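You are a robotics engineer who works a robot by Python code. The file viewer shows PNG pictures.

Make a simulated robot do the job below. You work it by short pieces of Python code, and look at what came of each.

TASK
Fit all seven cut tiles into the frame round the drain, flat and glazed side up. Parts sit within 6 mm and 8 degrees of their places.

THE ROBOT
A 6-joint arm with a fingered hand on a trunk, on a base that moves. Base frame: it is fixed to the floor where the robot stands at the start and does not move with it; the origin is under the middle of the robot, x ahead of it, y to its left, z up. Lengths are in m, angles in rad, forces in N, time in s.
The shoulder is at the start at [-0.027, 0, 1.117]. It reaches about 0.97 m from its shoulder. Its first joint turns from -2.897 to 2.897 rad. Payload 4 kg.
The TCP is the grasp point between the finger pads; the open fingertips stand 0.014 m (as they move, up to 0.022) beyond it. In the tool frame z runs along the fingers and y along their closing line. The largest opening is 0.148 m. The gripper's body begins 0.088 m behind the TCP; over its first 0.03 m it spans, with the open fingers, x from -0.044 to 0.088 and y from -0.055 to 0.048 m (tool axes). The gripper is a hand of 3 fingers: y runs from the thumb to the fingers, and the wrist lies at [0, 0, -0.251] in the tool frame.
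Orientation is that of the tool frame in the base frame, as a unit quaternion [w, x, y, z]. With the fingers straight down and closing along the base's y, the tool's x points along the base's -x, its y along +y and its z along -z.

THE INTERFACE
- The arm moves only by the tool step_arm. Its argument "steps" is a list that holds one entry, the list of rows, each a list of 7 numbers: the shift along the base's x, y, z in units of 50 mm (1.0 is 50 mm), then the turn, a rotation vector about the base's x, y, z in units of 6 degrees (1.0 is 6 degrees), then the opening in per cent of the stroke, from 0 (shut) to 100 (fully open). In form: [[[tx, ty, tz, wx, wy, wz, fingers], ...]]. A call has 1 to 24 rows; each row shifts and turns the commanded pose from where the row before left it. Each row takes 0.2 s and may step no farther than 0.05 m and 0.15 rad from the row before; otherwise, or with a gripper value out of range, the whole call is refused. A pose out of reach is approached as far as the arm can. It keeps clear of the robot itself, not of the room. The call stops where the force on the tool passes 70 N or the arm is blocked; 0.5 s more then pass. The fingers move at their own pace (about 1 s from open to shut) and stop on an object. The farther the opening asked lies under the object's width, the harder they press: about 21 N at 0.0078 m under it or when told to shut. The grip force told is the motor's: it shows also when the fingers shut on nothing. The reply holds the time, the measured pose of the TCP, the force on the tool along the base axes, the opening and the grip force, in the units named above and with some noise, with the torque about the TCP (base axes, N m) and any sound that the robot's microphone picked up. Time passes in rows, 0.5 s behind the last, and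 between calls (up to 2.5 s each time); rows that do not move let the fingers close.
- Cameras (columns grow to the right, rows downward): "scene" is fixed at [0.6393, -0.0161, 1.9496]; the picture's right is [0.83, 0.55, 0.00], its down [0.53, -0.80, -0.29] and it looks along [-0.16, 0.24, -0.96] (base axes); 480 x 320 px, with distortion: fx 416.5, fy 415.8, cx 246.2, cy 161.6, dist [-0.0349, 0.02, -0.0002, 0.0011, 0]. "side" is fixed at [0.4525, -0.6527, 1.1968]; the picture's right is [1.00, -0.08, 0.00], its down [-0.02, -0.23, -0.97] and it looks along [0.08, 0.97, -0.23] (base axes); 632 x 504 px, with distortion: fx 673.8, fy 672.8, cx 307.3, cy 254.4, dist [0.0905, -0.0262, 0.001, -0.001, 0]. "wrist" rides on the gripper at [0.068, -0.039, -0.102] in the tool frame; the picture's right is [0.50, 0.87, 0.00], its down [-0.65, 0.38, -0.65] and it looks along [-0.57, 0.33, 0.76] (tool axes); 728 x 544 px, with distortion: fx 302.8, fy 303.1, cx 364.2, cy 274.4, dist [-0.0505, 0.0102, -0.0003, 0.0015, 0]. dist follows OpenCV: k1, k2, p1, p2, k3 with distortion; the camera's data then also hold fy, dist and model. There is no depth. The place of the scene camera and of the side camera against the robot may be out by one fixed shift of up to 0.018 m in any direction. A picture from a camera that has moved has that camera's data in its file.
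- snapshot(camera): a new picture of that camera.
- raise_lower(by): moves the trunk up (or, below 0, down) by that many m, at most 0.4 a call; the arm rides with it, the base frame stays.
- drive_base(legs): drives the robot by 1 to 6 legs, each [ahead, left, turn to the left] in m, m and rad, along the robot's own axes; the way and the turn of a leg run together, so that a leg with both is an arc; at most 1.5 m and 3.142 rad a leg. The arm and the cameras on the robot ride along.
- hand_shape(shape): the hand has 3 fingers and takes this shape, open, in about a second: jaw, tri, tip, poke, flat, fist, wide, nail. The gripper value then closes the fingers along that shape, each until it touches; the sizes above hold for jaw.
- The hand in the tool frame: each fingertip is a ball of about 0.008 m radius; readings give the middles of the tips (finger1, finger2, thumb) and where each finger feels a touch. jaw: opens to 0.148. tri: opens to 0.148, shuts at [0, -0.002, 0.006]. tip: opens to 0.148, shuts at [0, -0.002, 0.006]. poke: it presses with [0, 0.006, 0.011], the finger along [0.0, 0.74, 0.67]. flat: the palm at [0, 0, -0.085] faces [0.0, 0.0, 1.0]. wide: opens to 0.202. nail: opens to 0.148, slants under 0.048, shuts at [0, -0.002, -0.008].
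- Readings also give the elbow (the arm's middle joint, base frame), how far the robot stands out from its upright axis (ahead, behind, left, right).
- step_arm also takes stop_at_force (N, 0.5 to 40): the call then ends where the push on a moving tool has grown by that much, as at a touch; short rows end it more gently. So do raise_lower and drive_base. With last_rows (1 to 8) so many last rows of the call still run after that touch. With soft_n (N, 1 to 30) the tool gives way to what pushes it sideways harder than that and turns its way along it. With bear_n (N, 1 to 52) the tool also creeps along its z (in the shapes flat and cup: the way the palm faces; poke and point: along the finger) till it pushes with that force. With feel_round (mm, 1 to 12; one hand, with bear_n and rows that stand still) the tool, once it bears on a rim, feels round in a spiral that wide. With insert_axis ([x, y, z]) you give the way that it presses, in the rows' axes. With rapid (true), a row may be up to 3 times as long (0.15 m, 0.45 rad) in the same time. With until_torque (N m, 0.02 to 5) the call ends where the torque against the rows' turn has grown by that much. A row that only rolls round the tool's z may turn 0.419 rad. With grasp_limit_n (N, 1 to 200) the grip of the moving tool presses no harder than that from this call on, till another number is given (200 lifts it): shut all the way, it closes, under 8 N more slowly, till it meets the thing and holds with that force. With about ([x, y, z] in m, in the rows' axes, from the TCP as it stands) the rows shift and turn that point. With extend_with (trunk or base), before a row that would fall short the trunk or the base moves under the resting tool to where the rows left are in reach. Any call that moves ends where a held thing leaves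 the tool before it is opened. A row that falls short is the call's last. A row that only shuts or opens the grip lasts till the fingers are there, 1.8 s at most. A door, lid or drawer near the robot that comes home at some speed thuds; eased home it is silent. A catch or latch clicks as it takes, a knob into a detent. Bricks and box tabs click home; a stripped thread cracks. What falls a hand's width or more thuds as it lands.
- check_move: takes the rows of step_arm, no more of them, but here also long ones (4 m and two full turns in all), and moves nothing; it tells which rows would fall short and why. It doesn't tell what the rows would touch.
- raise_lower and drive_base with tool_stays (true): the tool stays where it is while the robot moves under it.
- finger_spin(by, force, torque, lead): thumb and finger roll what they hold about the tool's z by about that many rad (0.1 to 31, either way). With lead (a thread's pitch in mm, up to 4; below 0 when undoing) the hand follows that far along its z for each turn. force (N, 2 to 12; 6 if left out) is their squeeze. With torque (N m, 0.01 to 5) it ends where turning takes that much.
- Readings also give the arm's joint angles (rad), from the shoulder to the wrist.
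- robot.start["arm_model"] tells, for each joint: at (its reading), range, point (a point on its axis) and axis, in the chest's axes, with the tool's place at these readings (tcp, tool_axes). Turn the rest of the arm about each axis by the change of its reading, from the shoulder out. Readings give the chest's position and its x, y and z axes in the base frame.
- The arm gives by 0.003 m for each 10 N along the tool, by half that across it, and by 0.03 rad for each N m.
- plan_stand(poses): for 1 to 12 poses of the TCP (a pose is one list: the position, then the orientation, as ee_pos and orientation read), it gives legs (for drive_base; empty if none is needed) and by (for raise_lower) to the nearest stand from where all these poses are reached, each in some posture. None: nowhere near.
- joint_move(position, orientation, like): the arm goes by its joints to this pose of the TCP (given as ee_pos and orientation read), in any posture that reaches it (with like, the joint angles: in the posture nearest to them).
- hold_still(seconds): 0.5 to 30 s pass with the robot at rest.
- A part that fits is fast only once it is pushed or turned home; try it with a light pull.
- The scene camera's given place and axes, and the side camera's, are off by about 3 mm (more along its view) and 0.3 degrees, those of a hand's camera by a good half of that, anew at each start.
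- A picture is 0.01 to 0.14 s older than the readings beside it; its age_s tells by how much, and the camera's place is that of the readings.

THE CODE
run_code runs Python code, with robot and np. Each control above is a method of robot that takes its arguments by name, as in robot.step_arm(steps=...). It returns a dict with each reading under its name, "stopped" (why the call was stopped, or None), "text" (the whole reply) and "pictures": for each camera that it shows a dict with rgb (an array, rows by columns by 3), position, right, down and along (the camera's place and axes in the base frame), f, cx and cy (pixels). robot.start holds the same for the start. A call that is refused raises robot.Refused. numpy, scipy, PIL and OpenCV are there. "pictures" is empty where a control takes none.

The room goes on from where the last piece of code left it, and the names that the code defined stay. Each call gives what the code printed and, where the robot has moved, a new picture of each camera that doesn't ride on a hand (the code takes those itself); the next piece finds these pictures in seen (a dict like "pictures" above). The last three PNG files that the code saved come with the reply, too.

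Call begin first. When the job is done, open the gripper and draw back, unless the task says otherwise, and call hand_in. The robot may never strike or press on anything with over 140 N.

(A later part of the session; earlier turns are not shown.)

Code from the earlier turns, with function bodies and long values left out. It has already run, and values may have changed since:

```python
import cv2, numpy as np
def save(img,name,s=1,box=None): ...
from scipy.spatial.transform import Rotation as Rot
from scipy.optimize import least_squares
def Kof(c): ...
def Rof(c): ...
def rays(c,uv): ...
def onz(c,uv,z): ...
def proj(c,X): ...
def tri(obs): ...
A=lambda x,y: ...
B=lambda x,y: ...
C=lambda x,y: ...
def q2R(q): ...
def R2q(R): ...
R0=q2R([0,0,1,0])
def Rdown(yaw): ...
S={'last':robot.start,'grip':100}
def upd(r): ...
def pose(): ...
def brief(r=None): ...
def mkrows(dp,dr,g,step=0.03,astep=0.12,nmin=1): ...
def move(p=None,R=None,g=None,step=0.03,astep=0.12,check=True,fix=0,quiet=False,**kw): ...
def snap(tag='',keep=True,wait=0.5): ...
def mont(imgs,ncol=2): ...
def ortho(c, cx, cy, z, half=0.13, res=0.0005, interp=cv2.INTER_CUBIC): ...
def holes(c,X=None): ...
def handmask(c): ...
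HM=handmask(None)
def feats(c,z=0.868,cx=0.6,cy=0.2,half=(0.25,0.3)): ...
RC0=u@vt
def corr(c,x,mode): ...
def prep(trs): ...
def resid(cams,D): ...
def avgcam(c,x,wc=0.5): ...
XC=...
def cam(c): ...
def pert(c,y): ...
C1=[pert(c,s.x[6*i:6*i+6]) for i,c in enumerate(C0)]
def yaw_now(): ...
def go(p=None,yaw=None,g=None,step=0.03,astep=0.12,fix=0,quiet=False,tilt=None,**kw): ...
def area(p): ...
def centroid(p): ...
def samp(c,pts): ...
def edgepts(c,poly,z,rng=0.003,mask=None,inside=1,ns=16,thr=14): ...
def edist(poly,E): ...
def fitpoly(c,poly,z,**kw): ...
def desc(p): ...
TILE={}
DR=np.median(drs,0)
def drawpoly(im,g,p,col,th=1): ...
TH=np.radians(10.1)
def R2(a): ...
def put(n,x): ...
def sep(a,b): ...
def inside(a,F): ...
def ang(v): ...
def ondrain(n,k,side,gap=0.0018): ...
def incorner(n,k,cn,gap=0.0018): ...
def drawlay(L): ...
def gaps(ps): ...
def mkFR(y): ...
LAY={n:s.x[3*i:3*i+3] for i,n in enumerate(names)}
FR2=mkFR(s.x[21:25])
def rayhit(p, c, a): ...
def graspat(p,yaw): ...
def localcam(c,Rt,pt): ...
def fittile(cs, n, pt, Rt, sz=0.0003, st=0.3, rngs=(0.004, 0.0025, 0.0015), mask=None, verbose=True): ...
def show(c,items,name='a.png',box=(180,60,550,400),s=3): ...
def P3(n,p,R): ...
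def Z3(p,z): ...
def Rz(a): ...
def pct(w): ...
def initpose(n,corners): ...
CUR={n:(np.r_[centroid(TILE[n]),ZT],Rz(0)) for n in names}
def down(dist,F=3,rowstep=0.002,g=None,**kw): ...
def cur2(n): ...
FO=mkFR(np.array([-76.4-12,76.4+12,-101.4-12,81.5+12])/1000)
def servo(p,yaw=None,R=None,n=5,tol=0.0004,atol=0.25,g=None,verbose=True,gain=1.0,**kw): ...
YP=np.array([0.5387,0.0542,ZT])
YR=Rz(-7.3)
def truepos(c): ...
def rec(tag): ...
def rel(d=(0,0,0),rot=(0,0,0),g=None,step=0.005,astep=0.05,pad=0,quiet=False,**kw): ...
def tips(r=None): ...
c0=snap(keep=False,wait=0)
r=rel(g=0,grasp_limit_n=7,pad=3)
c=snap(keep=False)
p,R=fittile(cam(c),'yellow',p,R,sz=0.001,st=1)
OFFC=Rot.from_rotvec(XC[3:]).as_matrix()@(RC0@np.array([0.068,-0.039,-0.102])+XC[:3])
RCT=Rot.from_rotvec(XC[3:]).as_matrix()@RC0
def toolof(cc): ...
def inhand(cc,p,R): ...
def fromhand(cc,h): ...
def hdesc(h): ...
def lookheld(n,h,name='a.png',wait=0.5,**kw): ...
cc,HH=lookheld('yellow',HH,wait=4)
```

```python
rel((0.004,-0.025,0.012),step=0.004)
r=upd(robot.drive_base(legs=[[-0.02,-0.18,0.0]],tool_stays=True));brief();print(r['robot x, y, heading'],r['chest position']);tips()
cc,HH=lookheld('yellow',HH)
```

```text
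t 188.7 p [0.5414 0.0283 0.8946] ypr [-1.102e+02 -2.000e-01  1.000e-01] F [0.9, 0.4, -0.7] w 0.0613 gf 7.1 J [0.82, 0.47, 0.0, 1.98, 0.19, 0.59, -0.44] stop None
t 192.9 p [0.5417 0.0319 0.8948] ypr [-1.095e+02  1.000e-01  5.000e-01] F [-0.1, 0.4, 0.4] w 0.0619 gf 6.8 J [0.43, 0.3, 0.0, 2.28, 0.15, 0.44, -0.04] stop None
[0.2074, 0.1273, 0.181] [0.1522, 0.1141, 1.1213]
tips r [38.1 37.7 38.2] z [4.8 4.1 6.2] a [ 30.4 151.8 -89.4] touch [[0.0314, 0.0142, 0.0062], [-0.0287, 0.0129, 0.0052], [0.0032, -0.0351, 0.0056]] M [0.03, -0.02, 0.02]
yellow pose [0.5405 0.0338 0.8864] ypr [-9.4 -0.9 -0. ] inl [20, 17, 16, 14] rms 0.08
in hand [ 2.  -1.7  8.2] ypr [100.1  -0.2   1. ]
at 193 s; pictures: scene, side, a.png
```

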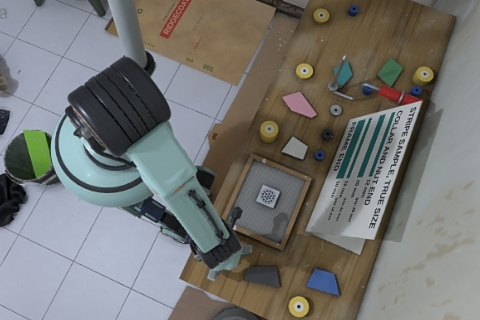

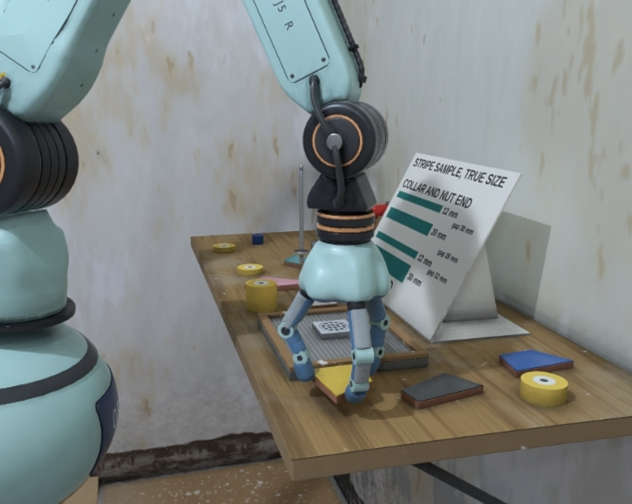

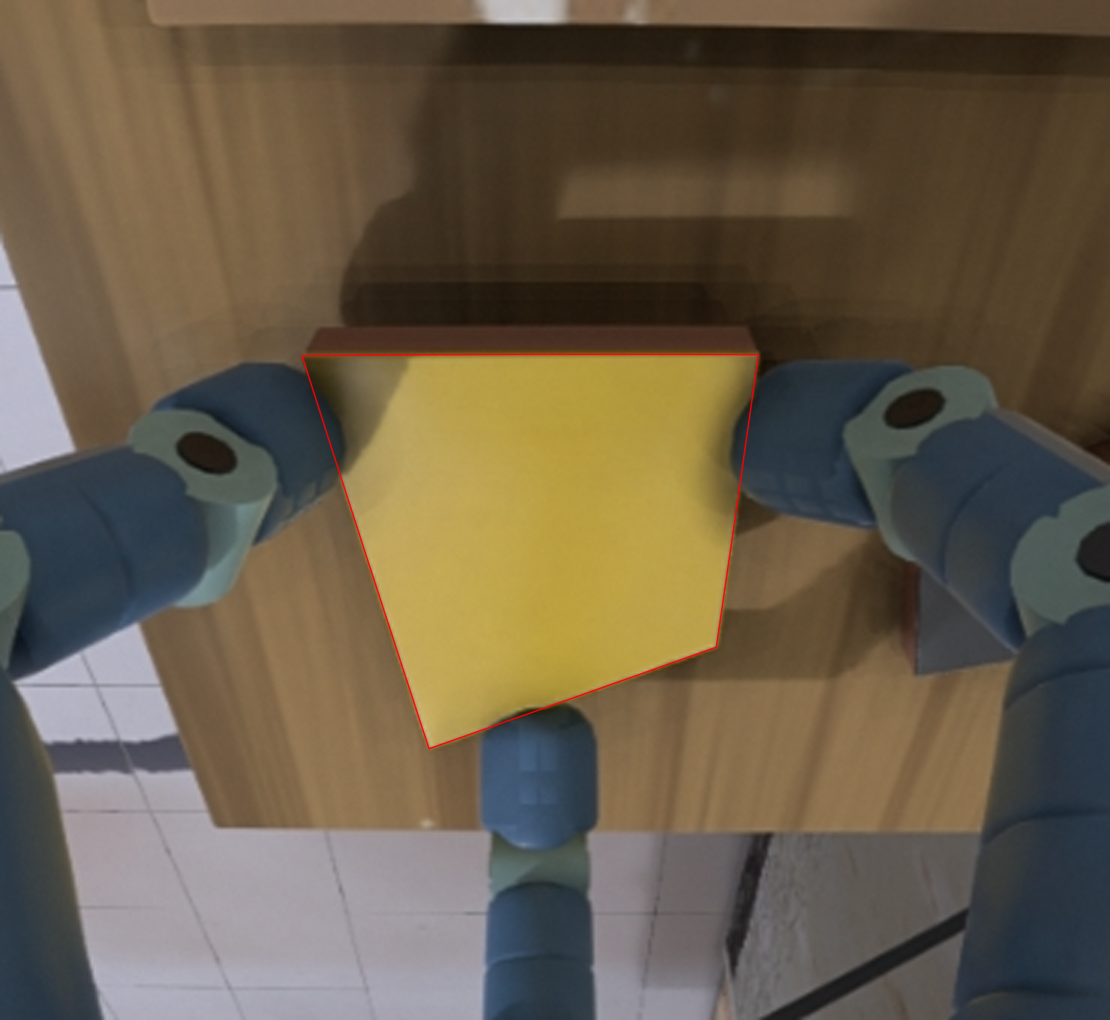

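```python
ZP=0.8804
def toolfor(h,xy,yawt,ztop,level=False):
    # tool pose that puts the held tile at xy with that yaw; level: tilt the tool so that the tile is level
    Rt=Rz(yawt);Re=Rt*h[1].inv()
    M=(Re*R0.inv()).as_matrix();y=np.degrees(np.arctan2(M[1,0]-M[0,1],M[0,0]+M[1,1]))
    if not level: Re=Rdown(y)
    return np.r_[xy,ztop]-Re.apply(h[0]),y,Re
pt,y,_=toolfor(HH,LAY['yellow'][:2],np.degrees(LAY['yellow'][2]),0.905);print(pt,y)
go([0.541,0.04,0.915],step=0.006)
go([0.53,0.11,0.915],-50,step=0.008,astep=0.07)
go(pt,y,step=0.008,astep=0.07)
cc,HH=lookheld('yellow',HH,None)
p,R=fromhand(cc,HH)
show(cc,[(P3('yellow',p,R),(255,0,0)),(Z3(FR2,0.8765),(0,255,0)),(Z3(FO,0.8765),(0,255,0)),(Z3(DR,ZP),(0,255,0)),(Z3(put('yellow',LAY['yellow']),0.871),(0,255,255))],box=(130,60,600,450))
```

```text
[0.51955095 0.14266233 0.91318366] 69.87990532937938
t 194.5 p [0.5406 0.0427 0.9147] ypr [-1.095e+02 -3.000e-01 -1.000e-01] F [0.5, 0.1, -1.2] w 0.0619 gf 6.9 J [0.4, 0.24, 0.0, 2.29, 0.12, 0.48, 0.02] stop None
t 197.8 p [0.5304 0.1083 0.9132] ypr [-49.7   0.   -0.4] F [0.9, 0.5, -1.1] w 0.062 gf 7.2 J [0.21, 0.2, 0.0, 2.34, 0.05, 0.46, -0.78] stop None
t 204.7 p [0.5184 0.1422 0.915 ] ypr [69.9  0.1 -0.2] F [1.5, 0.2, -0.8] w 0.0619 gf 7.6 J [0.11, 0.18, 0.0, 2.38, 0.03, 0.45, -2.75] stop None
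yellow pose [0.5193 0.1388 0.9061] ypr [169.9   1.4  -0.3] inl [20, 17, 17, 14] rms 0.1
in hand [ 2.4 -2.2  8.4] ypr [100.1   0.5   1.1]
at 205 s; pictures: scene, side, a.png
```

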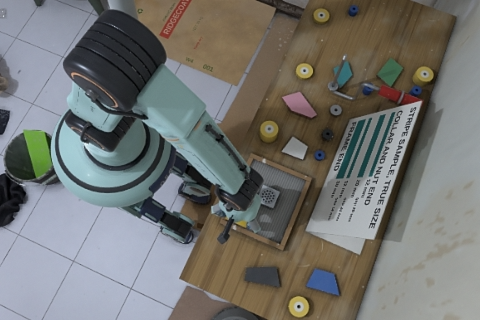

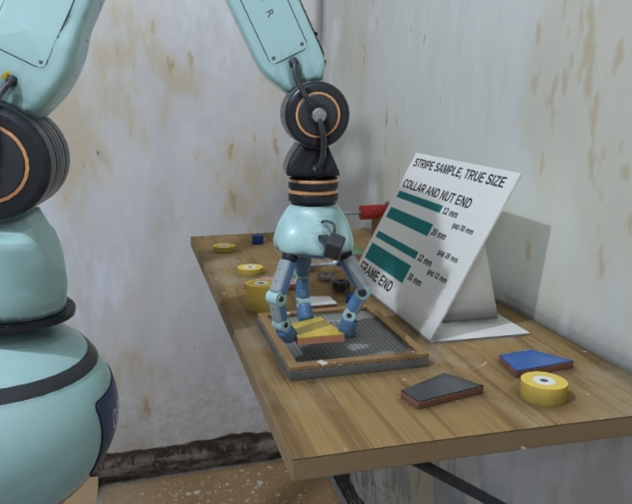

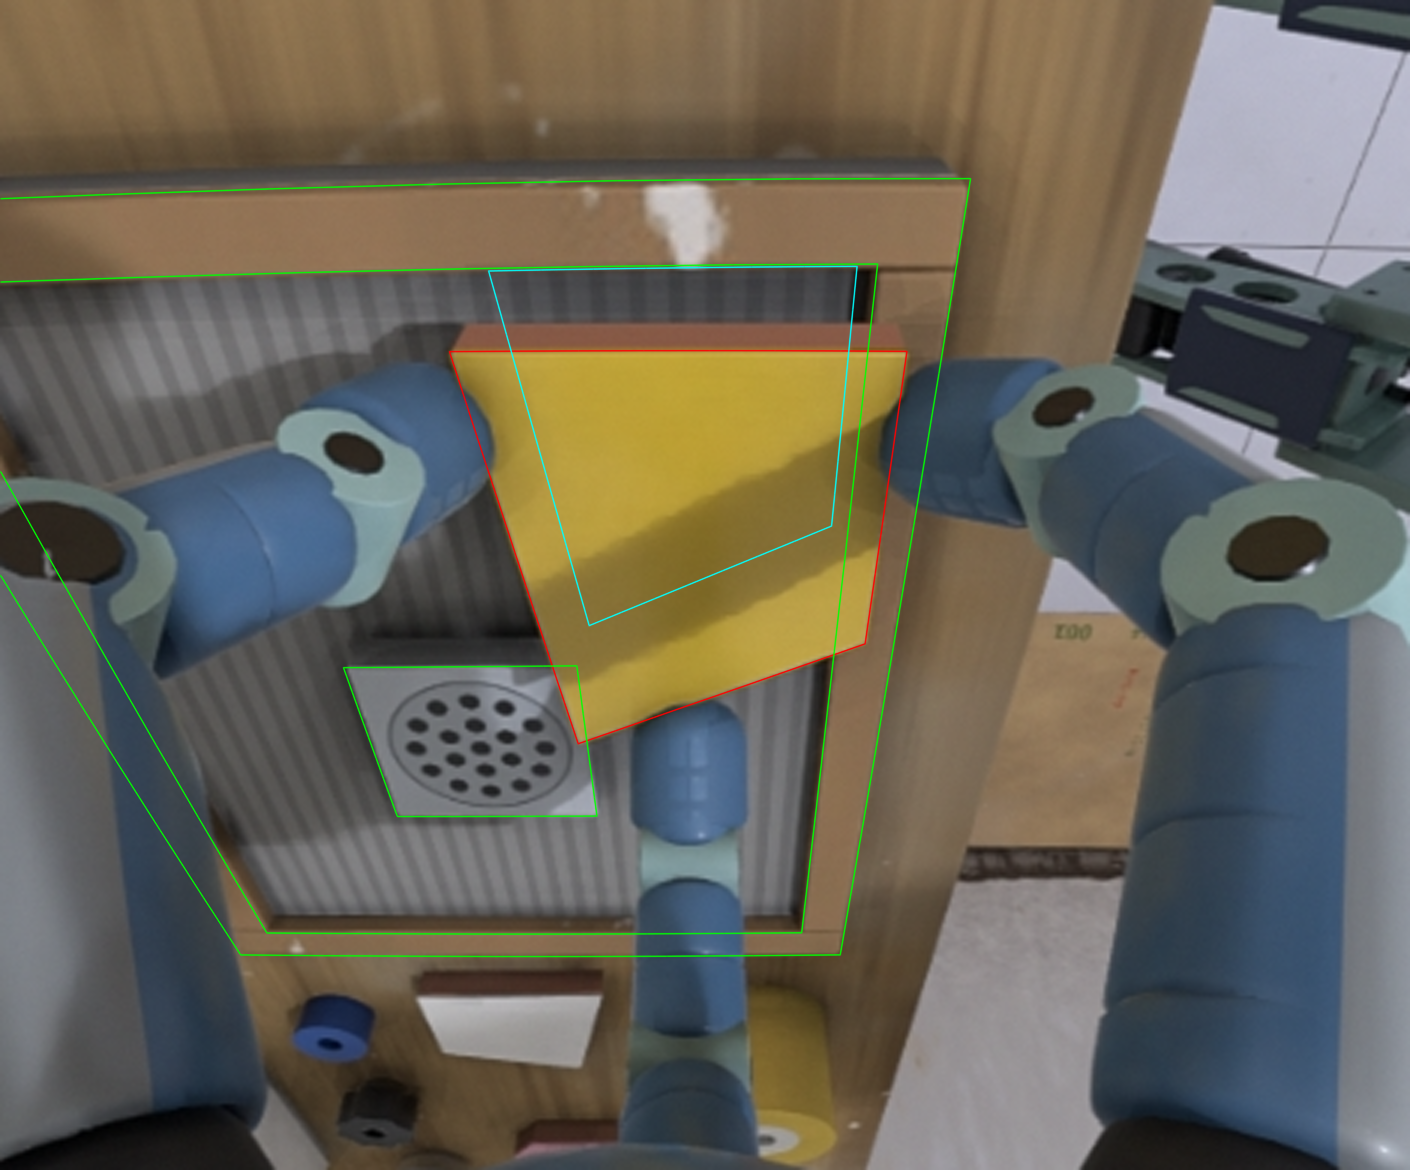

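```python
ZR=0.8765
def silh(c,poly,inside):
    e=np.roll(poly,-1,0)-poly;nr=np.c_[e[:,1],-e[:,0]]*inside/np.linalg.norm(e,axis=1)[:,None]
    return ((c['position'][:2]-poly)*nr).sum(1)
for nm,poly,ins in(('in',FR2,-1),('out',FO,1)):
    for k in range(4):
        rows=[]
        for i in range(9):
            c=C1[i];s_=silh(c,poly,ins)[k]/(c['position'][2]-ZR)
            E=edgepts(c,poly,ZR,0.0025,mask=HM,inside=ins,thr=6,ns=24)
            d=edist(poly,E)[E[:,0]==k]*1000
            if len(d)>5: rows.append((round(float(s_),2),round(float(np.median(d)),1)))
        print(nm,k,sorted(rows))
```

```text
in 0 [(0.15, -0.4), (0.24, -0.4), (0.36, -0.4), (0.39, -0.6), (0.43, -0.5), (0.5, -0.6), (0.68, -0.8), (0.82, -0.9)]
in 1 [(-0.18, -0.4), (-0.05, -0.1), (-0.04, -0.3), (-0.03, -0.3), (0.02, -0.4), (0.14, -0.4), (0.27, -0.2), (0.48, -0.4), (0.64, -0.2)]
in 2 [(0.0, -0.2), (0.05, -0.4), (0.15, -0.1), (0.25, -0.3), (0.32, -0.4), (0.46, -0.3), (0.6, -0.4), (0.61, -0.4), (0.74, -0.6)]
in 3 [(0.19, -0.4), (0.32, -0.2), (0.47, -0.5), (0.56, -0.5), (0.6, -0.5), (0.61, -0.7), (0.72, -0.4), (0.86, -0.4)]
out 0 [(-0.89, -1.1), (-0.72, -1.1), (-0.53, -1.0), (-0.48, -0.9), (-0.43, -0.9), (-0.41, -0.8), (-0.3, -0.6), (-0.2, -0.7)]
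out 1 [(-0.7, -0.8), (-0.53, -0.8), (-0.32, -0.6), (-0.18, -0.7), (-0.07, -0.5), (-0.02, -0.5), (-0.02, -0.5), (-0.01, -0.4), (0.15, -0.5)]
out 2 [(-0.81, -1.2), (-0.66, -1.0), (-0.65, -0.9), (-0.51, -0.6), (-0.36, -0.8), (-0.29, -0.6), (-0.22, -0.4), (-0.04, -0.6)]
out 3 [(-0.93, -0.7), (-0.77, -0.8), (-0.66, -1.0), (-0.64, -0.9), (-0.6, -0.9), (-0.52, -0.7), (-0.37, -0.6), (-0.25, -0.8)]
at 205 s; pictures: none, as the robot has not moved
```

```python
ZR=0.8759
FI=mkFR(np.array([-76.1,76.15,-101.15,81.2])/1000);FO=mkFR(np.array([-87.9,88.0,-112.9,93.0])/1000)
PLACED={}
def occl(c,held=None):
    im=c['rgb'].astype(float);m=np.ones(im.shape[:2],np.uint8)
    r=c['rd'];t=np.array(r['fingertips']);rr=np.hypot(t[:,0],t[:,1])
    pe,Re=toolof(c)
    for k in range(3):
        u=t[k,:2]/rr[k]
        knu=0.060+(rr[k]-0.038)*0.2
        chain=[(rr[k],0.0065),(max(rr[k]+0.013*min(1,(0.085-rr[k])/0.045),0),-0.008),(knu,-0.038),(0.035,-0.088)]
        for (r0,z0),(r1,z1) in zip(chain[:-1],chain[1:]):
            for s_ in np.linspace(0,1,10):
                X=pe+Re.apply([*(u*(r0+(r1-r0)*s_)),z0+(z1-z0)*s_]);d=(X-c['position'])@Rof(c)[2]
                uv=proj(c,X)[0];cv2.circle(m,tuple(np.clip(uv,-2000,2000).astype(int).tolist()),int(303*0.0125/d*1.05),0,-1)
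    m[435:]=0
    if held is not None:
        n,p,R=held;a=P3(n,p,R);uv=proj(c,np.vstack([a,a+R.apply([0,0,-0.01])]))
        h=np.ones_like(m);cv2.fillConvexPoly(h,cv2.convexHull(uv.astype(np.int32)),0);m&=cv2.erode(h,np.ones((7,7),np.uint8))
    return m
def hidden_by_tiles(c,X,skip=None):
    # is the line of sight to X blocked by a placed tile (or the drain)?
    bad=np.zeros(len(X),bool);o=c['position']
    for n,poly in [(n,put(n,x)) for n,x in PLACED.items()]+[('DR',DR)]:
        if n==skip: continue
        for z in(ZP,(ZP+ZR)/2):
            Y=o+(X-o)*((z-o[2])/(X[:,2]-o[2]))[:,None]
            e=np.roll(poly,-1,0)-poly;nr=np.c_[e[:,1],-e[:,0]]/np.linalg.norm(e,axis=1)[:,None]
            bad|=((Y[:,None,:2]-poly[None])*nr[None]).sum(-1).max(1)<(0.0012 if skip is None else 0.0005)
    return bad
def locate(c,held=None,verbose=True,usetiles=True):
    cc=c;mask=occl(c,held);y=np.zeros(6)
    for rng in(0.0025,0.0015):
        cc=pert(c,y);obs=[]
        mods=[(FI,ZR,-1,None,40),(FO,ZR,1,None,40),(DR,ZP,1,'DR',14)]+([(put(n,x),ZP,1,n,12) for n,x in PLACED.items()] if usetiles else [])
        for poly,z,ins,nm,ns in mods:
            E=edgepts(cc,poly,z,rng,mask=mask,inside=ins,thr=5,ns=ns)
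            if not len(E): continue
            X=Z3(E[:,1:],z);ok=~hidden_by_tiles(cc,X,nm)
            if ok.sum(): obs.append((poly,z,E[ok,0],(X[ok]-cc['position'])@Rof(cc).T))
        def rs(y):
            c2=pert(c,y);out=[]
            for poly,z,k,d in obs:
                dd=d@Rof(c2);X=c2['position']+dd*((z-c2['position'][2])/dd[:,2])[:,None]
                out.append(edist(poly,np.c_[k,X[:,:2]])*1000*np.minimum(1,(0.16/np.linalg.norm(d,axis=1))**1.5))
            return np.concatenate(out)
        def f(y):
            e=rs(y);sc_=0.2 if rng<0.002 else 0.5
            return np.r_[np.sign(e)*np.sqrt(np.log1p((e/sc_)**2))*0.6,y[:3]/0.0006,y[3:]/0.0013]
        y=least_squares(f,y,x_scale=[.001]*3+[.003]*3).x
    e=rs(y)
    if verbose: print('locate',(y*1000).round(1),'n',len(e),'inl',int((np.abs(e)<0.3).sum()),'rms',np.sqrt(np.mean(e[np.abs(e)<0.3]**2)).round(2))
    out=pert(c,y);out['mask']=mask;return out
def wrap(a): return (a+180)%360-180
def tyaw(R):
    M=R.as_matrix();return np.degrees(np.arctan2(M[1,0]-M[0,1],M[0,0]+M[1,1]))
def frameitems(): return [(Z3(FI,ZR),(0,255,0)),(Z3(FO,ZR),(0,255,0)),(Z3(DR,ZP),(0,255,0))]+[(Z3(put(n,x),ZP),(0,255,255)) for n,x in PLACED.items()]
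def heldpose(n,name=None,wait=0.5,verbose=True):
    global HH
    c=snap(keep=False,wait=wait);cc=cam(c)
    p,R=fittile(cc,n,*fromhand(cc,HH),sz=0.001,st=2,verbose=False,rngs=(0.003,0.0015));HH=inhand(cc,p,R)
    c2=locate(cc,(n,p,R),verbose=verbose);p,R=fromhand(c2,HH)
    if verbose: print(hdesc(HH),'| tile',p.round(4),'yaw %.1f'%tyaw(R),'tilt',np.degrees(R.apply([0,0,1])[:2]).round(1))
    if name: show(c2,[(P3(n,p,R),(255,0,0))]+frameitems(),name,box=(130,60,600,450))
    S['cc']=c2
    return p,R
def align(n,tgt,ztop=None,it=4,tol=0.0005,atol=0.4,gain=0.9,name=None):
    for i in range(it+1):
        p,R=heldpose(n,name,verbose=False)
        d=np.r_[tgt[:2]-p[:2],0 if ztop is None else ztop-p[2]];da=wrap(np.degrees(tgt[2])-tyaw(R))
        print(' err mm',(d*1000).round(1),'deg %.1f'%da,'ztop %.4f'%p[2],'tilt',np.degrees(R.apply([0,0,1])[:2]).round(1),hdesc(HH))
        if (np.linalg.norm(d[:2])<tol and abs(d[2])<0.001 and abs(da)<atol) or i==it: break
        r=rel(d*gain,(0,0,da*gain),step=0.004,quiet=True)
        if r['stopped']: print(r['stopped']);break
    return p,R
p,R=heldpose('yellow','a.png')
im=S['cc']['rgb'].copy();im[S['cc']['mask']==0]//=2;save(im,'b.png')
```

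```text
locate [ 0.5 -0.2  0.4 -1.3  0.3  1.3] n 241 inl 229 rms 0.12
in hand [ 2.3 -2.2  8.4] ypr [100.1   0.5   1.2] | tile [0.5198 0.1385 0.9063] yaw 169.9 tilt [1.4 0.4]
at 206 s; pictures: scene, side, a.png, b.png
```

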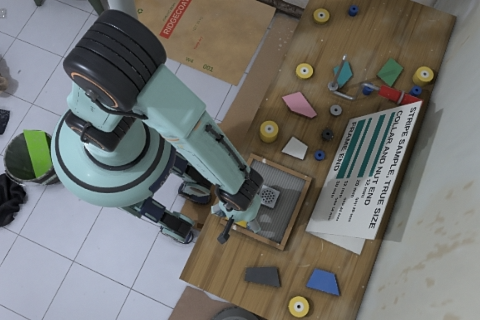

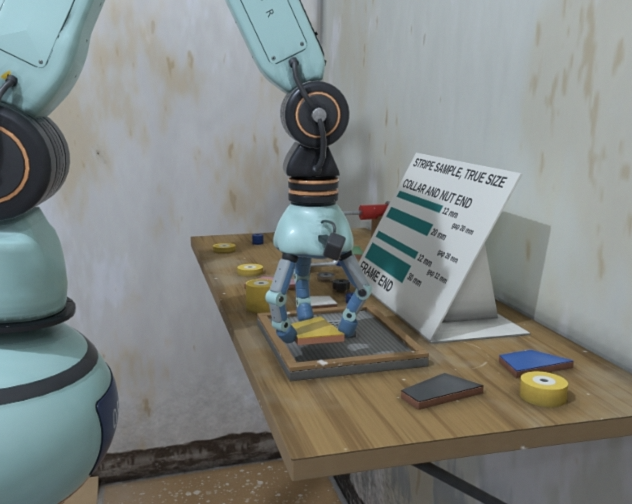

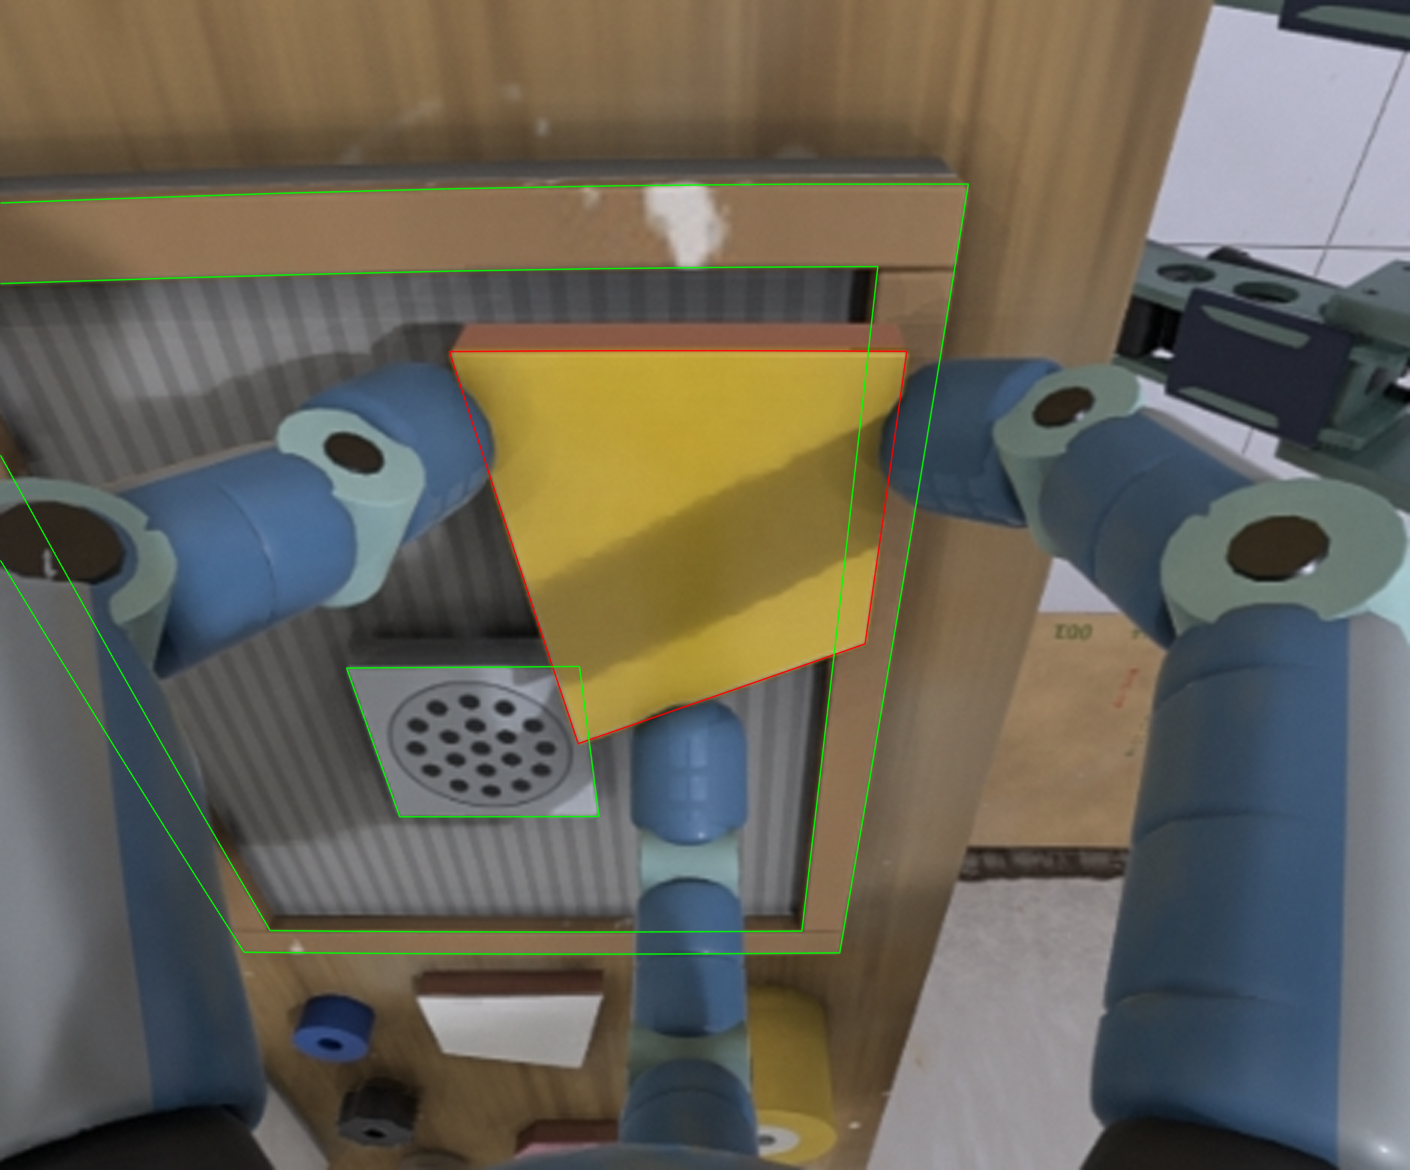

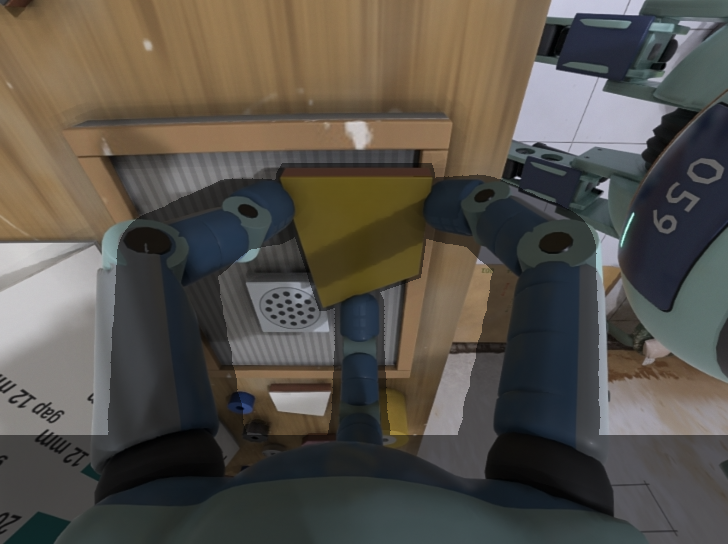

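```python
def shifted(n,du=0,dv=0):
    x=LAY[n].copy();x[:2]+=R2(TH)@np.array([du,dv])/1000;return x
tgt=shifted('yellow',-0.2,-0.2)
align('yellow',tgt,0.893,it=3)
print('lower')
align('yellow',tgt,0.887,it=3)
r=down(0.007,2.0,rowstep=0.001);tips()
p,R=heldpose('yellow','a.png');print('err',((tgt[:2]-p[:2])*1000).round(1))
```

```text
err mm [  0.4   1.4 -13.3] deg 0.0 ztop 0.9063 tilt [1.4 0.4] in hand [ 2.3 -2.2  8.5] ypr [100.2   0.5   1.2]
 err mm [ 0.7  0.7 -1.6] deg 0.1 ztop 0.8946 tilt [1.2 0.4] in hand [ 2.4 -2.2  8.3] ypr [100.    0.5   1. ]
 err mm [-0.4  0.2  0.4] deg 0.2 ztop 0.8926 tilt [1.  0.2] in hand [ 2.4 -2.3  8.4] ypr [100.    0.2   0.9]
lower
 err mm [-0.4  0.2 -5.6] deg 0.2 ztop 0.8926 tilt [1.  0.1] in hand [ 2.4 -2.3  8.4] ypr [100.    0.2   0.9]
 err mm [ 0.1  0.5 -0.8] deg 0.2 ztop 0.8878 tilt [0.9 0.1] in hand [ 2.4 -2.3  8.4] ypr [99.9  0.2  0.9]
 err mm [-0.2 -0.4 -0.3] deg -0.3 ztop 0.8873 tilt [1.  0.1] in hand [ 2.4 -2.3  8.4] ypr [100.    0.2   0.9]
t 213.2 p [0.5191 0.1449 0.8927] ypr [70.4  0.1 -0.2] F [-0.2, 0.7, 0.0] w 0.0619 gf 6.9 J [0.1, 0.24, 0.0, 2.38, 0.03, 0.38, -2.74] stop stopped in row 4: the force on the tool changed by as much as was asked; the commanded pose now lies on the row's line, as far along as the tool got
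tips r [38.1 37.9 38.7] z [5.6 6.6 6. ] a [ 30.3 151.1 -90. ] touch [[0.0312, 0.0153, 0.0064], [-0.0286, 0.0123, 0.0056], [0.0029, -0.0348, 0.006]] M [0.01, 0.03, 0.0]
locate [-0.2 -0.4  0.4 -1.  -0.2 -0.2] n 234 inl 210 rms 0.1
in hand [ 2.3 -2.3  8.5] ypr [99.7  0.1  0.9] | tile [0.52   0.141  0.8845] yaw 170.0 tilt [1. 0.]
err [ 0.3 -1.1]
at 214 s; pictures: scene, side, a.png
```

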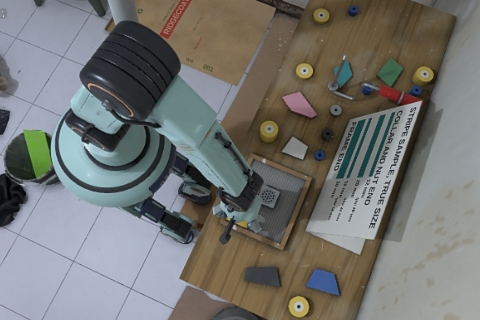

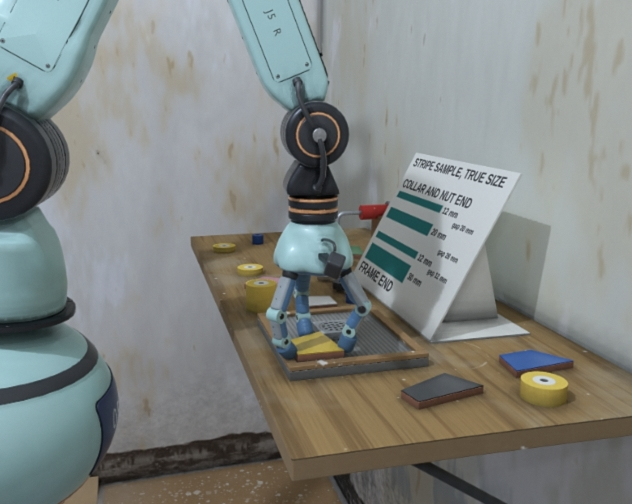

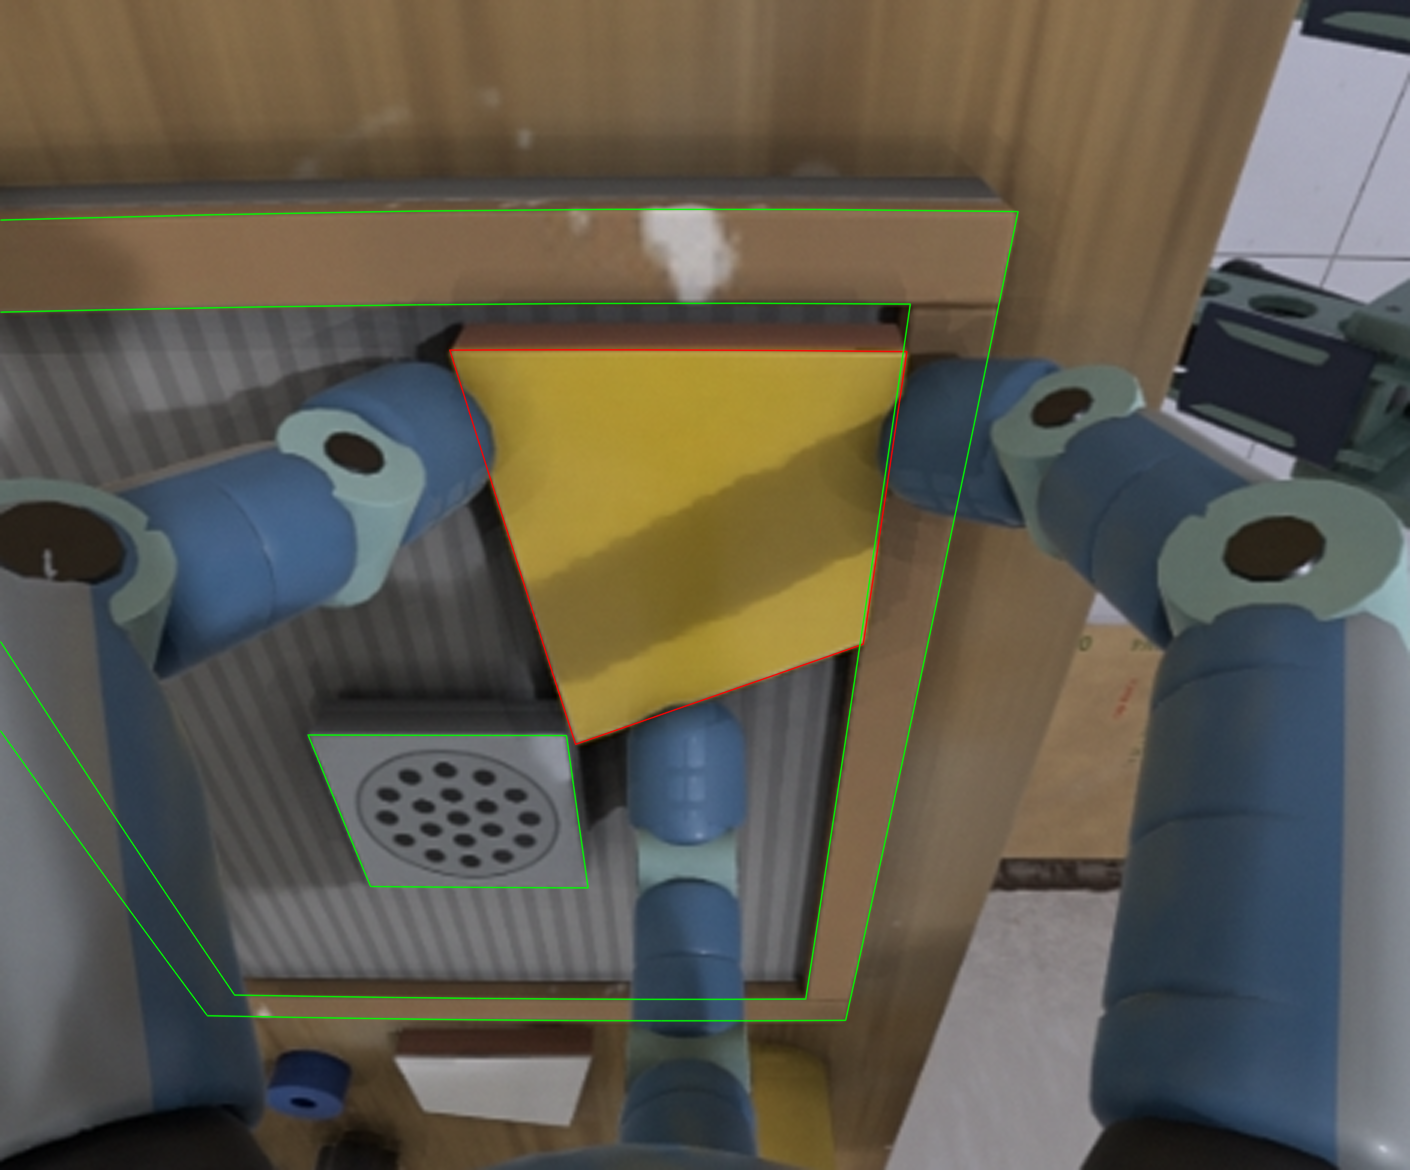

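```python
align('yellow',tgt,None,it=2)
r=down(0.003,3.0,rowstep=0.0007);tips()
p,R=heldpose('yellow');print('err',((tgt[:2]-p[:2])*1000).round(1),S['last']['mean force'])
```

```text
err mm [ 0.3 -1.1  0. ] deg -0.1 ztop 0.8845 tilt [1. 0.] in hand [ 2.3 -2.3  8.5] ypr [99.7  0.1  0.9]
 err mm [-0.2 -0.4  0. ] deg -0.0 ztop 0.8845 tilt [ 1. -0.] in hand [ 2.2 -2.2  8.6] ypr [99.7  0.1  1. ]
t 216.3 p [0.5198 0.1428 0.8927] ypr [70.4  0.1 -0.2] F [1.2, 0.4, 1.0] w 0.0619 gf 6.5 J [0.11, 0.24, 0.0, 2.38, 0.03, 0.38, -2.75] stop stopped in row 3: the force on the tool changed by as much as was asked; the commanded pose now lies on the row's line, as far along as the tool got
tips r [38.1 36.3 38.7] z [5.6 6.  6. ] a [ 30.3 151.  -90. ] touch [[0.0308, 0.0147, 0.0066], [-0.0292, 0.0132, 0.0063], [0.0029, -0.035, 0.006]] M [0.0, 0.05, -0.01]
locate [-0.1  0.4 -0.  -1.3 -0.2 -0.1] n 238 inl 217 rms 0.1
in hand [ 2.  -2.1  8.6] ypr [99.7  0.5  0.7] | tile [0.5205 0.1402 0.8843] yaw 170.0 tilt [0.9 0.6]
err [-0.2 -0.2] [-0.07, 0.07, 0.37]
at 217 s; pictures: scene, side
```

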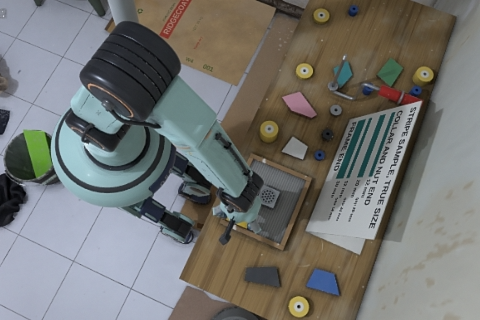

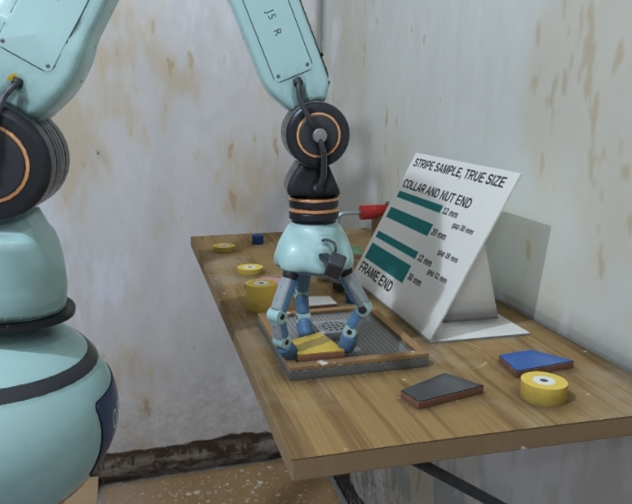

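```python
def placedpose(n,x0,name=None,c=None,st=2,sz=0.002,rngs=(0.004,0.0025,0.0015)):
    if c is None: c=snap(keep=False);c=locate(cam(c),(n,np.r_[x0[:2],ZP],Rz(np.degrees(x0[2]))));S['cc']=c
    p,R=fittile(c,n,np.r_[x0[:2],ZP],Rz(np.degrees(x0[2])),sz=sz,st=st,verbose=True,rngs=rngs)
    d=(p[:2]-LAY[n][:2])@R2(TH)*1000
    print('  off u,v',d.round(1),'deg %.1f'%wrap(tyaw(R)-np.degrees(LAY[n][2])),'corner z',((P3(n,p,R)[:,2]-ZP)*1000).round(1))
    if name: show(c,[(P3(n,p,R),(255,0,0))]+frameitems(),name,box=(130,30,600,420))
    return p,R
rel(g=pct(0.074),pad=1);tips()
p,R=placedpose('yellow',tgt)
rel((0,0,0.02),step=0.005)
rel((0.01,0.02,0.05),g=70,step=0.015)
p,R=placedpose('yellow',tgt,'a.png')
```

```text
t 218.3 p [0.5196 0.1427 0.8928] ypr [70.4  0.1 -0.2] F [-1.2, 0.3, 1.2] w 0.075 gf 0.1 J [0.11, 0.24, 0.0, 2.38, 0.03, 0.38, -2.75] stop None
tips r [46.5 44.9 44.7] z [5.6 6.  5.1] a [ 29.1 150.5 -90. ] touch [[0.0403, 0.0245, 0.0152], None, None] M [-0.03, 0.05, -0.01]
locate [-0.2  0.4 -0.  -1.6 -0.2  0. ] n 238 inl 213 rms 0.1
yellow pose [0.5213 0.1389 0.8799] ypr [1.699e+02 1.000e-01 2.000e-01] inl [20, 20, 20, 20] rms 0.04
  off u,v [ 0.6 -1.4] deg -0.0 corner z [-0.5 -0.6 -0.3 -0.3]
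t 220.0 p [0.5204 0.1434 0.9136] ypr [70.4  0.  -0.2] F [-0.1, 0.1, 0.2] w 0.0745 gf 0.1 J [0.11, 0.18, 0.0, 2.37, 0.03, 0.44, -2.75] stop None
t 221.3 p [0.5305 0.1632 0.9622] ypr [70.4 -0.1 -0.2] F [0.2, -0.7, 1.1] w 0.1002 gf 0.1 J [0.05, 0.09, 0.0, 2.3, 0.0, 0.62, -2.68] stop None
locate [-0.6  0.2  0.2 -0.1 -1.2  0.4] n 302 inl 299 rms 0.1
yellow pose [0.5213 0.1387 0.88  ] ypr [169.9   0.    0.3] inl [20, 20, 20, 20] rms 0.04
  off u,v [ 0.6 -1.6] deg -0.0 corner z [-0.6 -0.6 -0.2 -0.4]
at 222 s; pictures: scene, side, a.png
```

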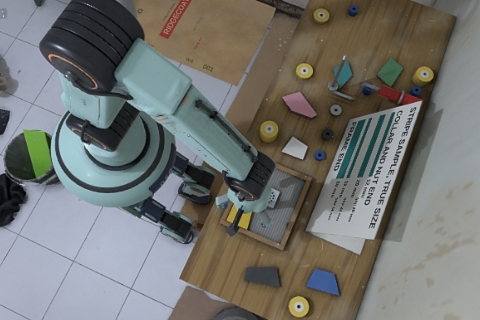

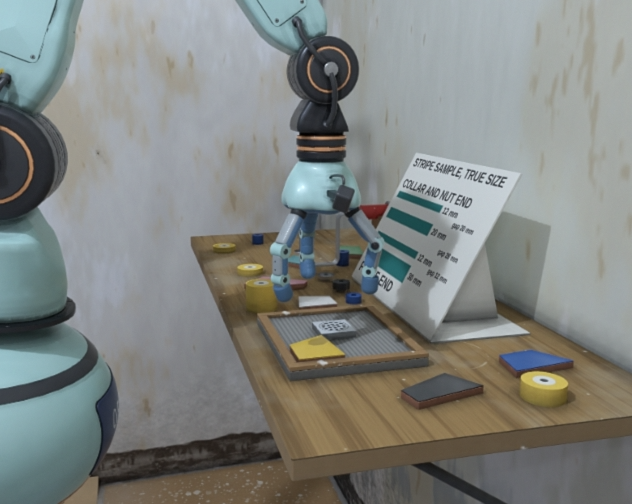

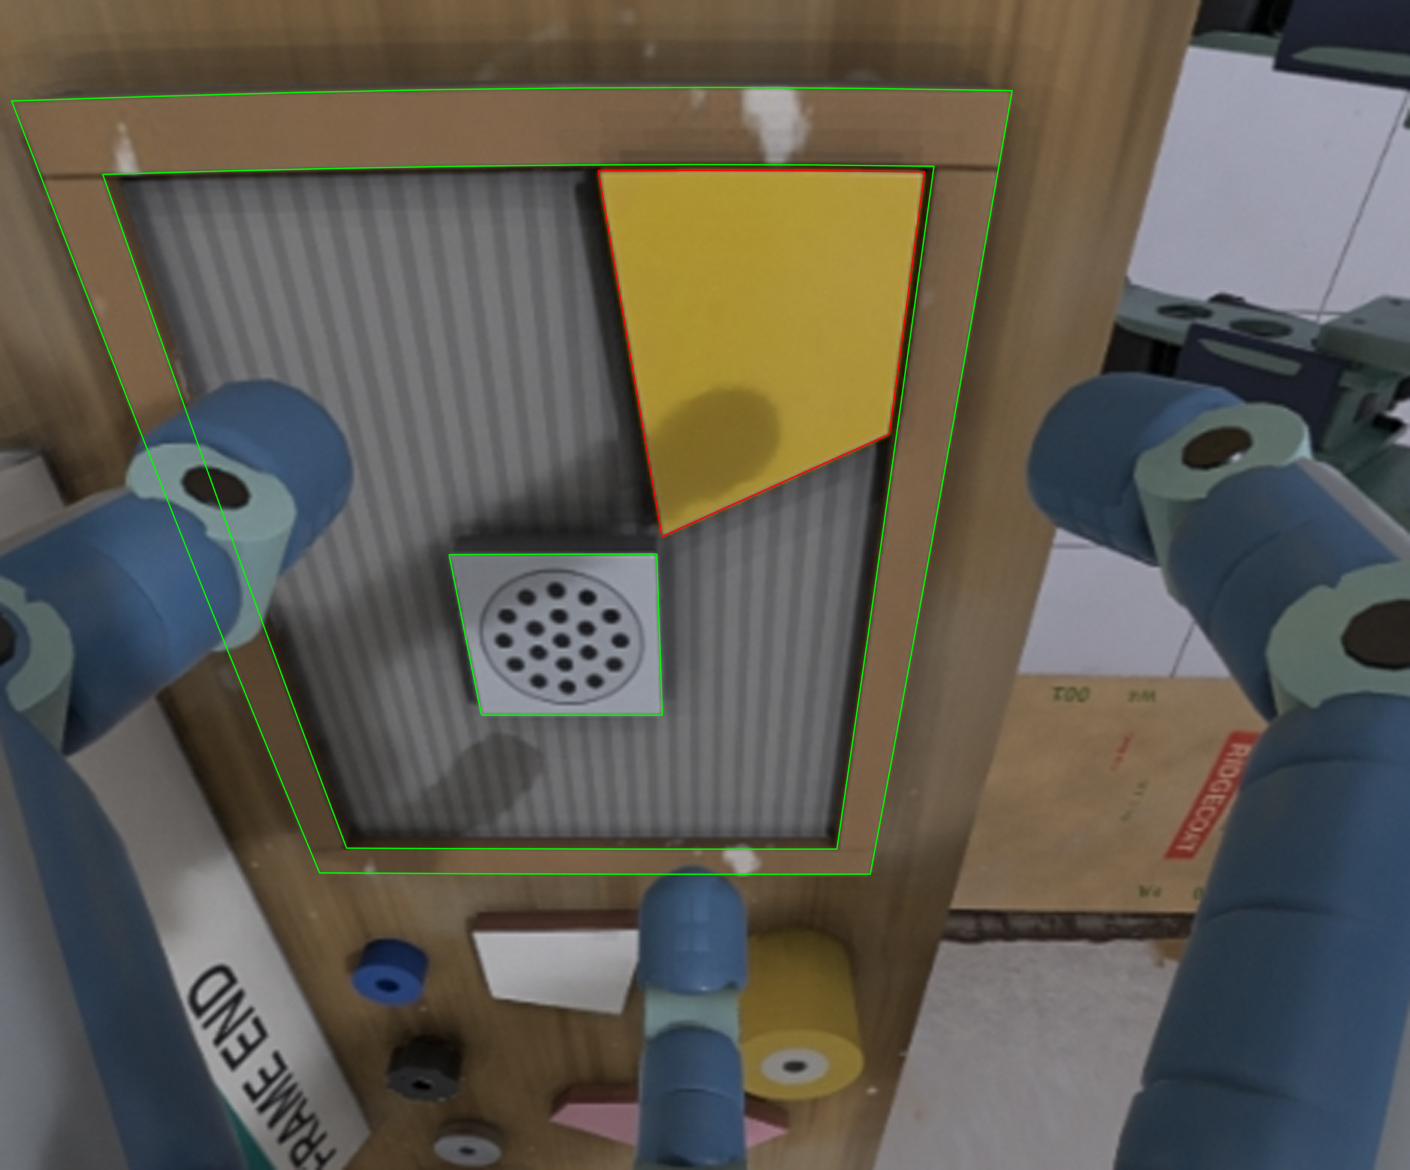

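```python
PLACED['yellow']=np.r_[p[:2],np.radians(tyaw(R))]
ZD=ZP; ZTOP=0.8800
RB=0.006
def retile(n,name=None,rngs=(0.004,0.0025,0.0015)):
    c=snap(keep=False);cc=cam(c);p,R=fittile(cc,n,*CUR[n],rngs=rngs);S['cc']=cc
    if name: show(cc,[(P3(n,p,R),(255,0,0))],name)
    moved=np.linalg.norm(p[:2]-CUR[n][0][:2])
    if moved>0.003:
        show(cc,[(P3(n,p,R),(255,0,0))],'a.png',box=(0,0,728,544),s=2);raise RuntimeError('tile is not where it was')
    return p,R
def approach(n,yaw,clear=0.009,zh=0.93,shift=(0,0),z=0.8775):
    G=graspat(cur2(n),yaw);print({k:(np.round(v,4).tolist()) for k,v in G.items()})
    g=pct(2*(G['r']+clear-0.008));xy=G['c']+shift
    go([*xy,zh],yaw,g=g,step=0.012)
    p,R=retile(n)
    go([*xy,0.897],yaw,step=0.007)
    p,R=retile(n);CUR[n]=(p,R)
    G=graspat(cur2(n),yaw);xy=G['c']+shift
    pe,Re=toolof(S['cc']);d=np.r_[xy,0.890]-pe
    rel(d,np.degrees((Rdown(yaw)*Re.inv()).as_rotvec()),step=0.004,quiet=True)
    p,R=retile(n);pe,Re=toolof(S['cc']);pe=pe+(CUR[n][0]-p)*[0,0,1]
    G=graspat(P3(n,p,R)[:,:2],yaw);xy=G['c']+shift
    d=np.r_[xy,z]-pe;print('last step',(d*1000).round(1))
    r=rel(d,step=0.002,stop_at_force=4);tips()
    p,R=retile(n,'a.png');print(hdesc(inhand(S['cc'],p,R)));CUR[n]=(p,R)
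    return r
def close(n,F=7):
    global HH
    HH=inhand(S['cc'],*CUR[n])
    rel(g=0,grasp_limit_n=F,pad=3);tips()
    cc,HH=lookheld(n,HH,None,rngs=(0.006,0.003,0.0015))
    rel((0,0,0.006),step=0.002);tips()
    cc,HH=lookheld(n,HH,None)
    cc,HH=lookheld(n,HH,'a.png',wait=2);tips();print(S['last']['mean force'])
for y in (-135,-130,-125,-120,-115,-110,-105): g_=graspat(TILE['grey'],y);print({k:(np.round(v,4).tolist()) for k,v in g_.items()})
go([0.60,0.09,0.97],-30,g=60)
approach('grey',-120)
```

```text
{'yaw': -135, 'c': [0.6664, 0.0472], 'r': 0.0317, 'edges': [3, 2, 0], 'marg': [13, 40, 25], 'ang': [-27, -38, 10], 'off': 0.0159, 'cost': 0.0}
{'yaw': -130, 'c': [0.6651, 0.0478], 'r': 0.0311, 'edges': [3, 2, 0], 'marg': [17, 42, 28], 'ang': [-22, -33, 15], 'off': 0.0149, 'cost': 0.0}
{'yaw': -125, 'c': [0.6639, 0.0484], 'r': 0.0307, 'edges': [3, 2, 0], 'marg': [21, 43, 31], 'ang': [-17, -28, 20], 'off': 0.0141, 'cost': 0.0}
{'yaw': -120, 'c': [0.6626, 0.049], 'r': 0.0305, 'edges': [3, 2, 0], 'marg': [25, 45, 34], 'ang': [-12, -23, 25], 'off': 0.0133, 'cost': 0.0}
{'yaw': -115, 'c': [0.6614, 0.0496], 'r': 0.0306, 'edges': [3, 2, 0], 'marg': [22, 43, 37], 'ang': [-7, -18, 30], 'off': 0.0127, 'cost': 0.0}
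{'yaw': -110, 'c': [0.6602, 0.0501], 'r': 0.0309, 'edges': [3, 2, 0], 'marg': [18, 42, 34], 'ang': [-2, -13, 35], 'off': 0.0122, 'cost': 0.0}
{'yaw': -105, 'c': [0.6589, 0.0507], 'r': 0.0314, 'edges': [3, 2, 0], 'marg': [14, 40, 31], 'ang': [3, -8, 40], 'off': 0.0117, 'cost': 0.0}
t 225.1 p [0.599  0.0888 0.9707] ypr [-30.4   0.   -0. ] F [0.5, 0.4, 0.2] w 0.0883 gf 0.1 J [0.26, 0.21, 0.0, 2.08, 0.05, 0.72, -1.16] stop None
{'yaw': -120, 'c': [0.6626, 0.049], 'r': 0.0305, 'edges': [3, 2, 0], 'marg': [25, 45, 34], 'ang': [-12, -23, 25], 'off': 0.0133, 'cost': 0.0}
t 228.4 p [0.6617 0.0499 0.9303] ypr [-119.7    0.    -0.2] F [1.1, 0.0, 0.4] w 0.0639 gf 0.0 J [0.33, 0.42, 0.0, 1.88, 0.07, 0.72, 0.32] stop None
grey pose [0.6516 0.0417 0.8682] ypr [-0.3  0.3 -0.1] inl [16, 14, 19, 20] rms 0.14
t 230.2 p [0.6637 0.0489 0.8967] ypr [-120.2    0.    -0. ] F [-1.1, 0.4, -0.3] w 0.0639 gf 0.0 J [0.33, 0.48, 0.0, 1.88, 0.07, 0.65, 0.32] stop None
grey pose [0.6514 0.0416 0.868 ] ypr [-0.2  0.2  0.1] inl [13, 17, 14, 19] rms 0.12
grey pose [0.6515 0.0416 0.8679] ypr [-0.2  0.3  0.3] inl [18, 17, 15, 20] rms 0.12
last step [ -0.7   0.2 -12.2]
t 233.6 p [0.6628 0.049  0.8779] ypr [-120.2    0.    -0.2] F [0.4, -0.2, 0.3] w 0.0639 gf 0.1 J [0.33, 0.52, 0.0, 1.89, 0.08, 0.6, 0.32] stop None
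tips r [40.3 38.8 38.4] z [6.1 6.1 5.9] a [ 30.1 151.  -89.6] touch None M [0.01, -0.03, -0.01]
grey pose [0.6519 0.041  0.8681] ypr [-0.   0.3  0. ] inl [20, 13, 18, 20] rms 0.11
in hand [-11.6  -4.4   9.5] ypr [ 1.201e+02 -1.000e-01 -3.000e-01]
at 234 s; pictures: scene, side, a.png
```

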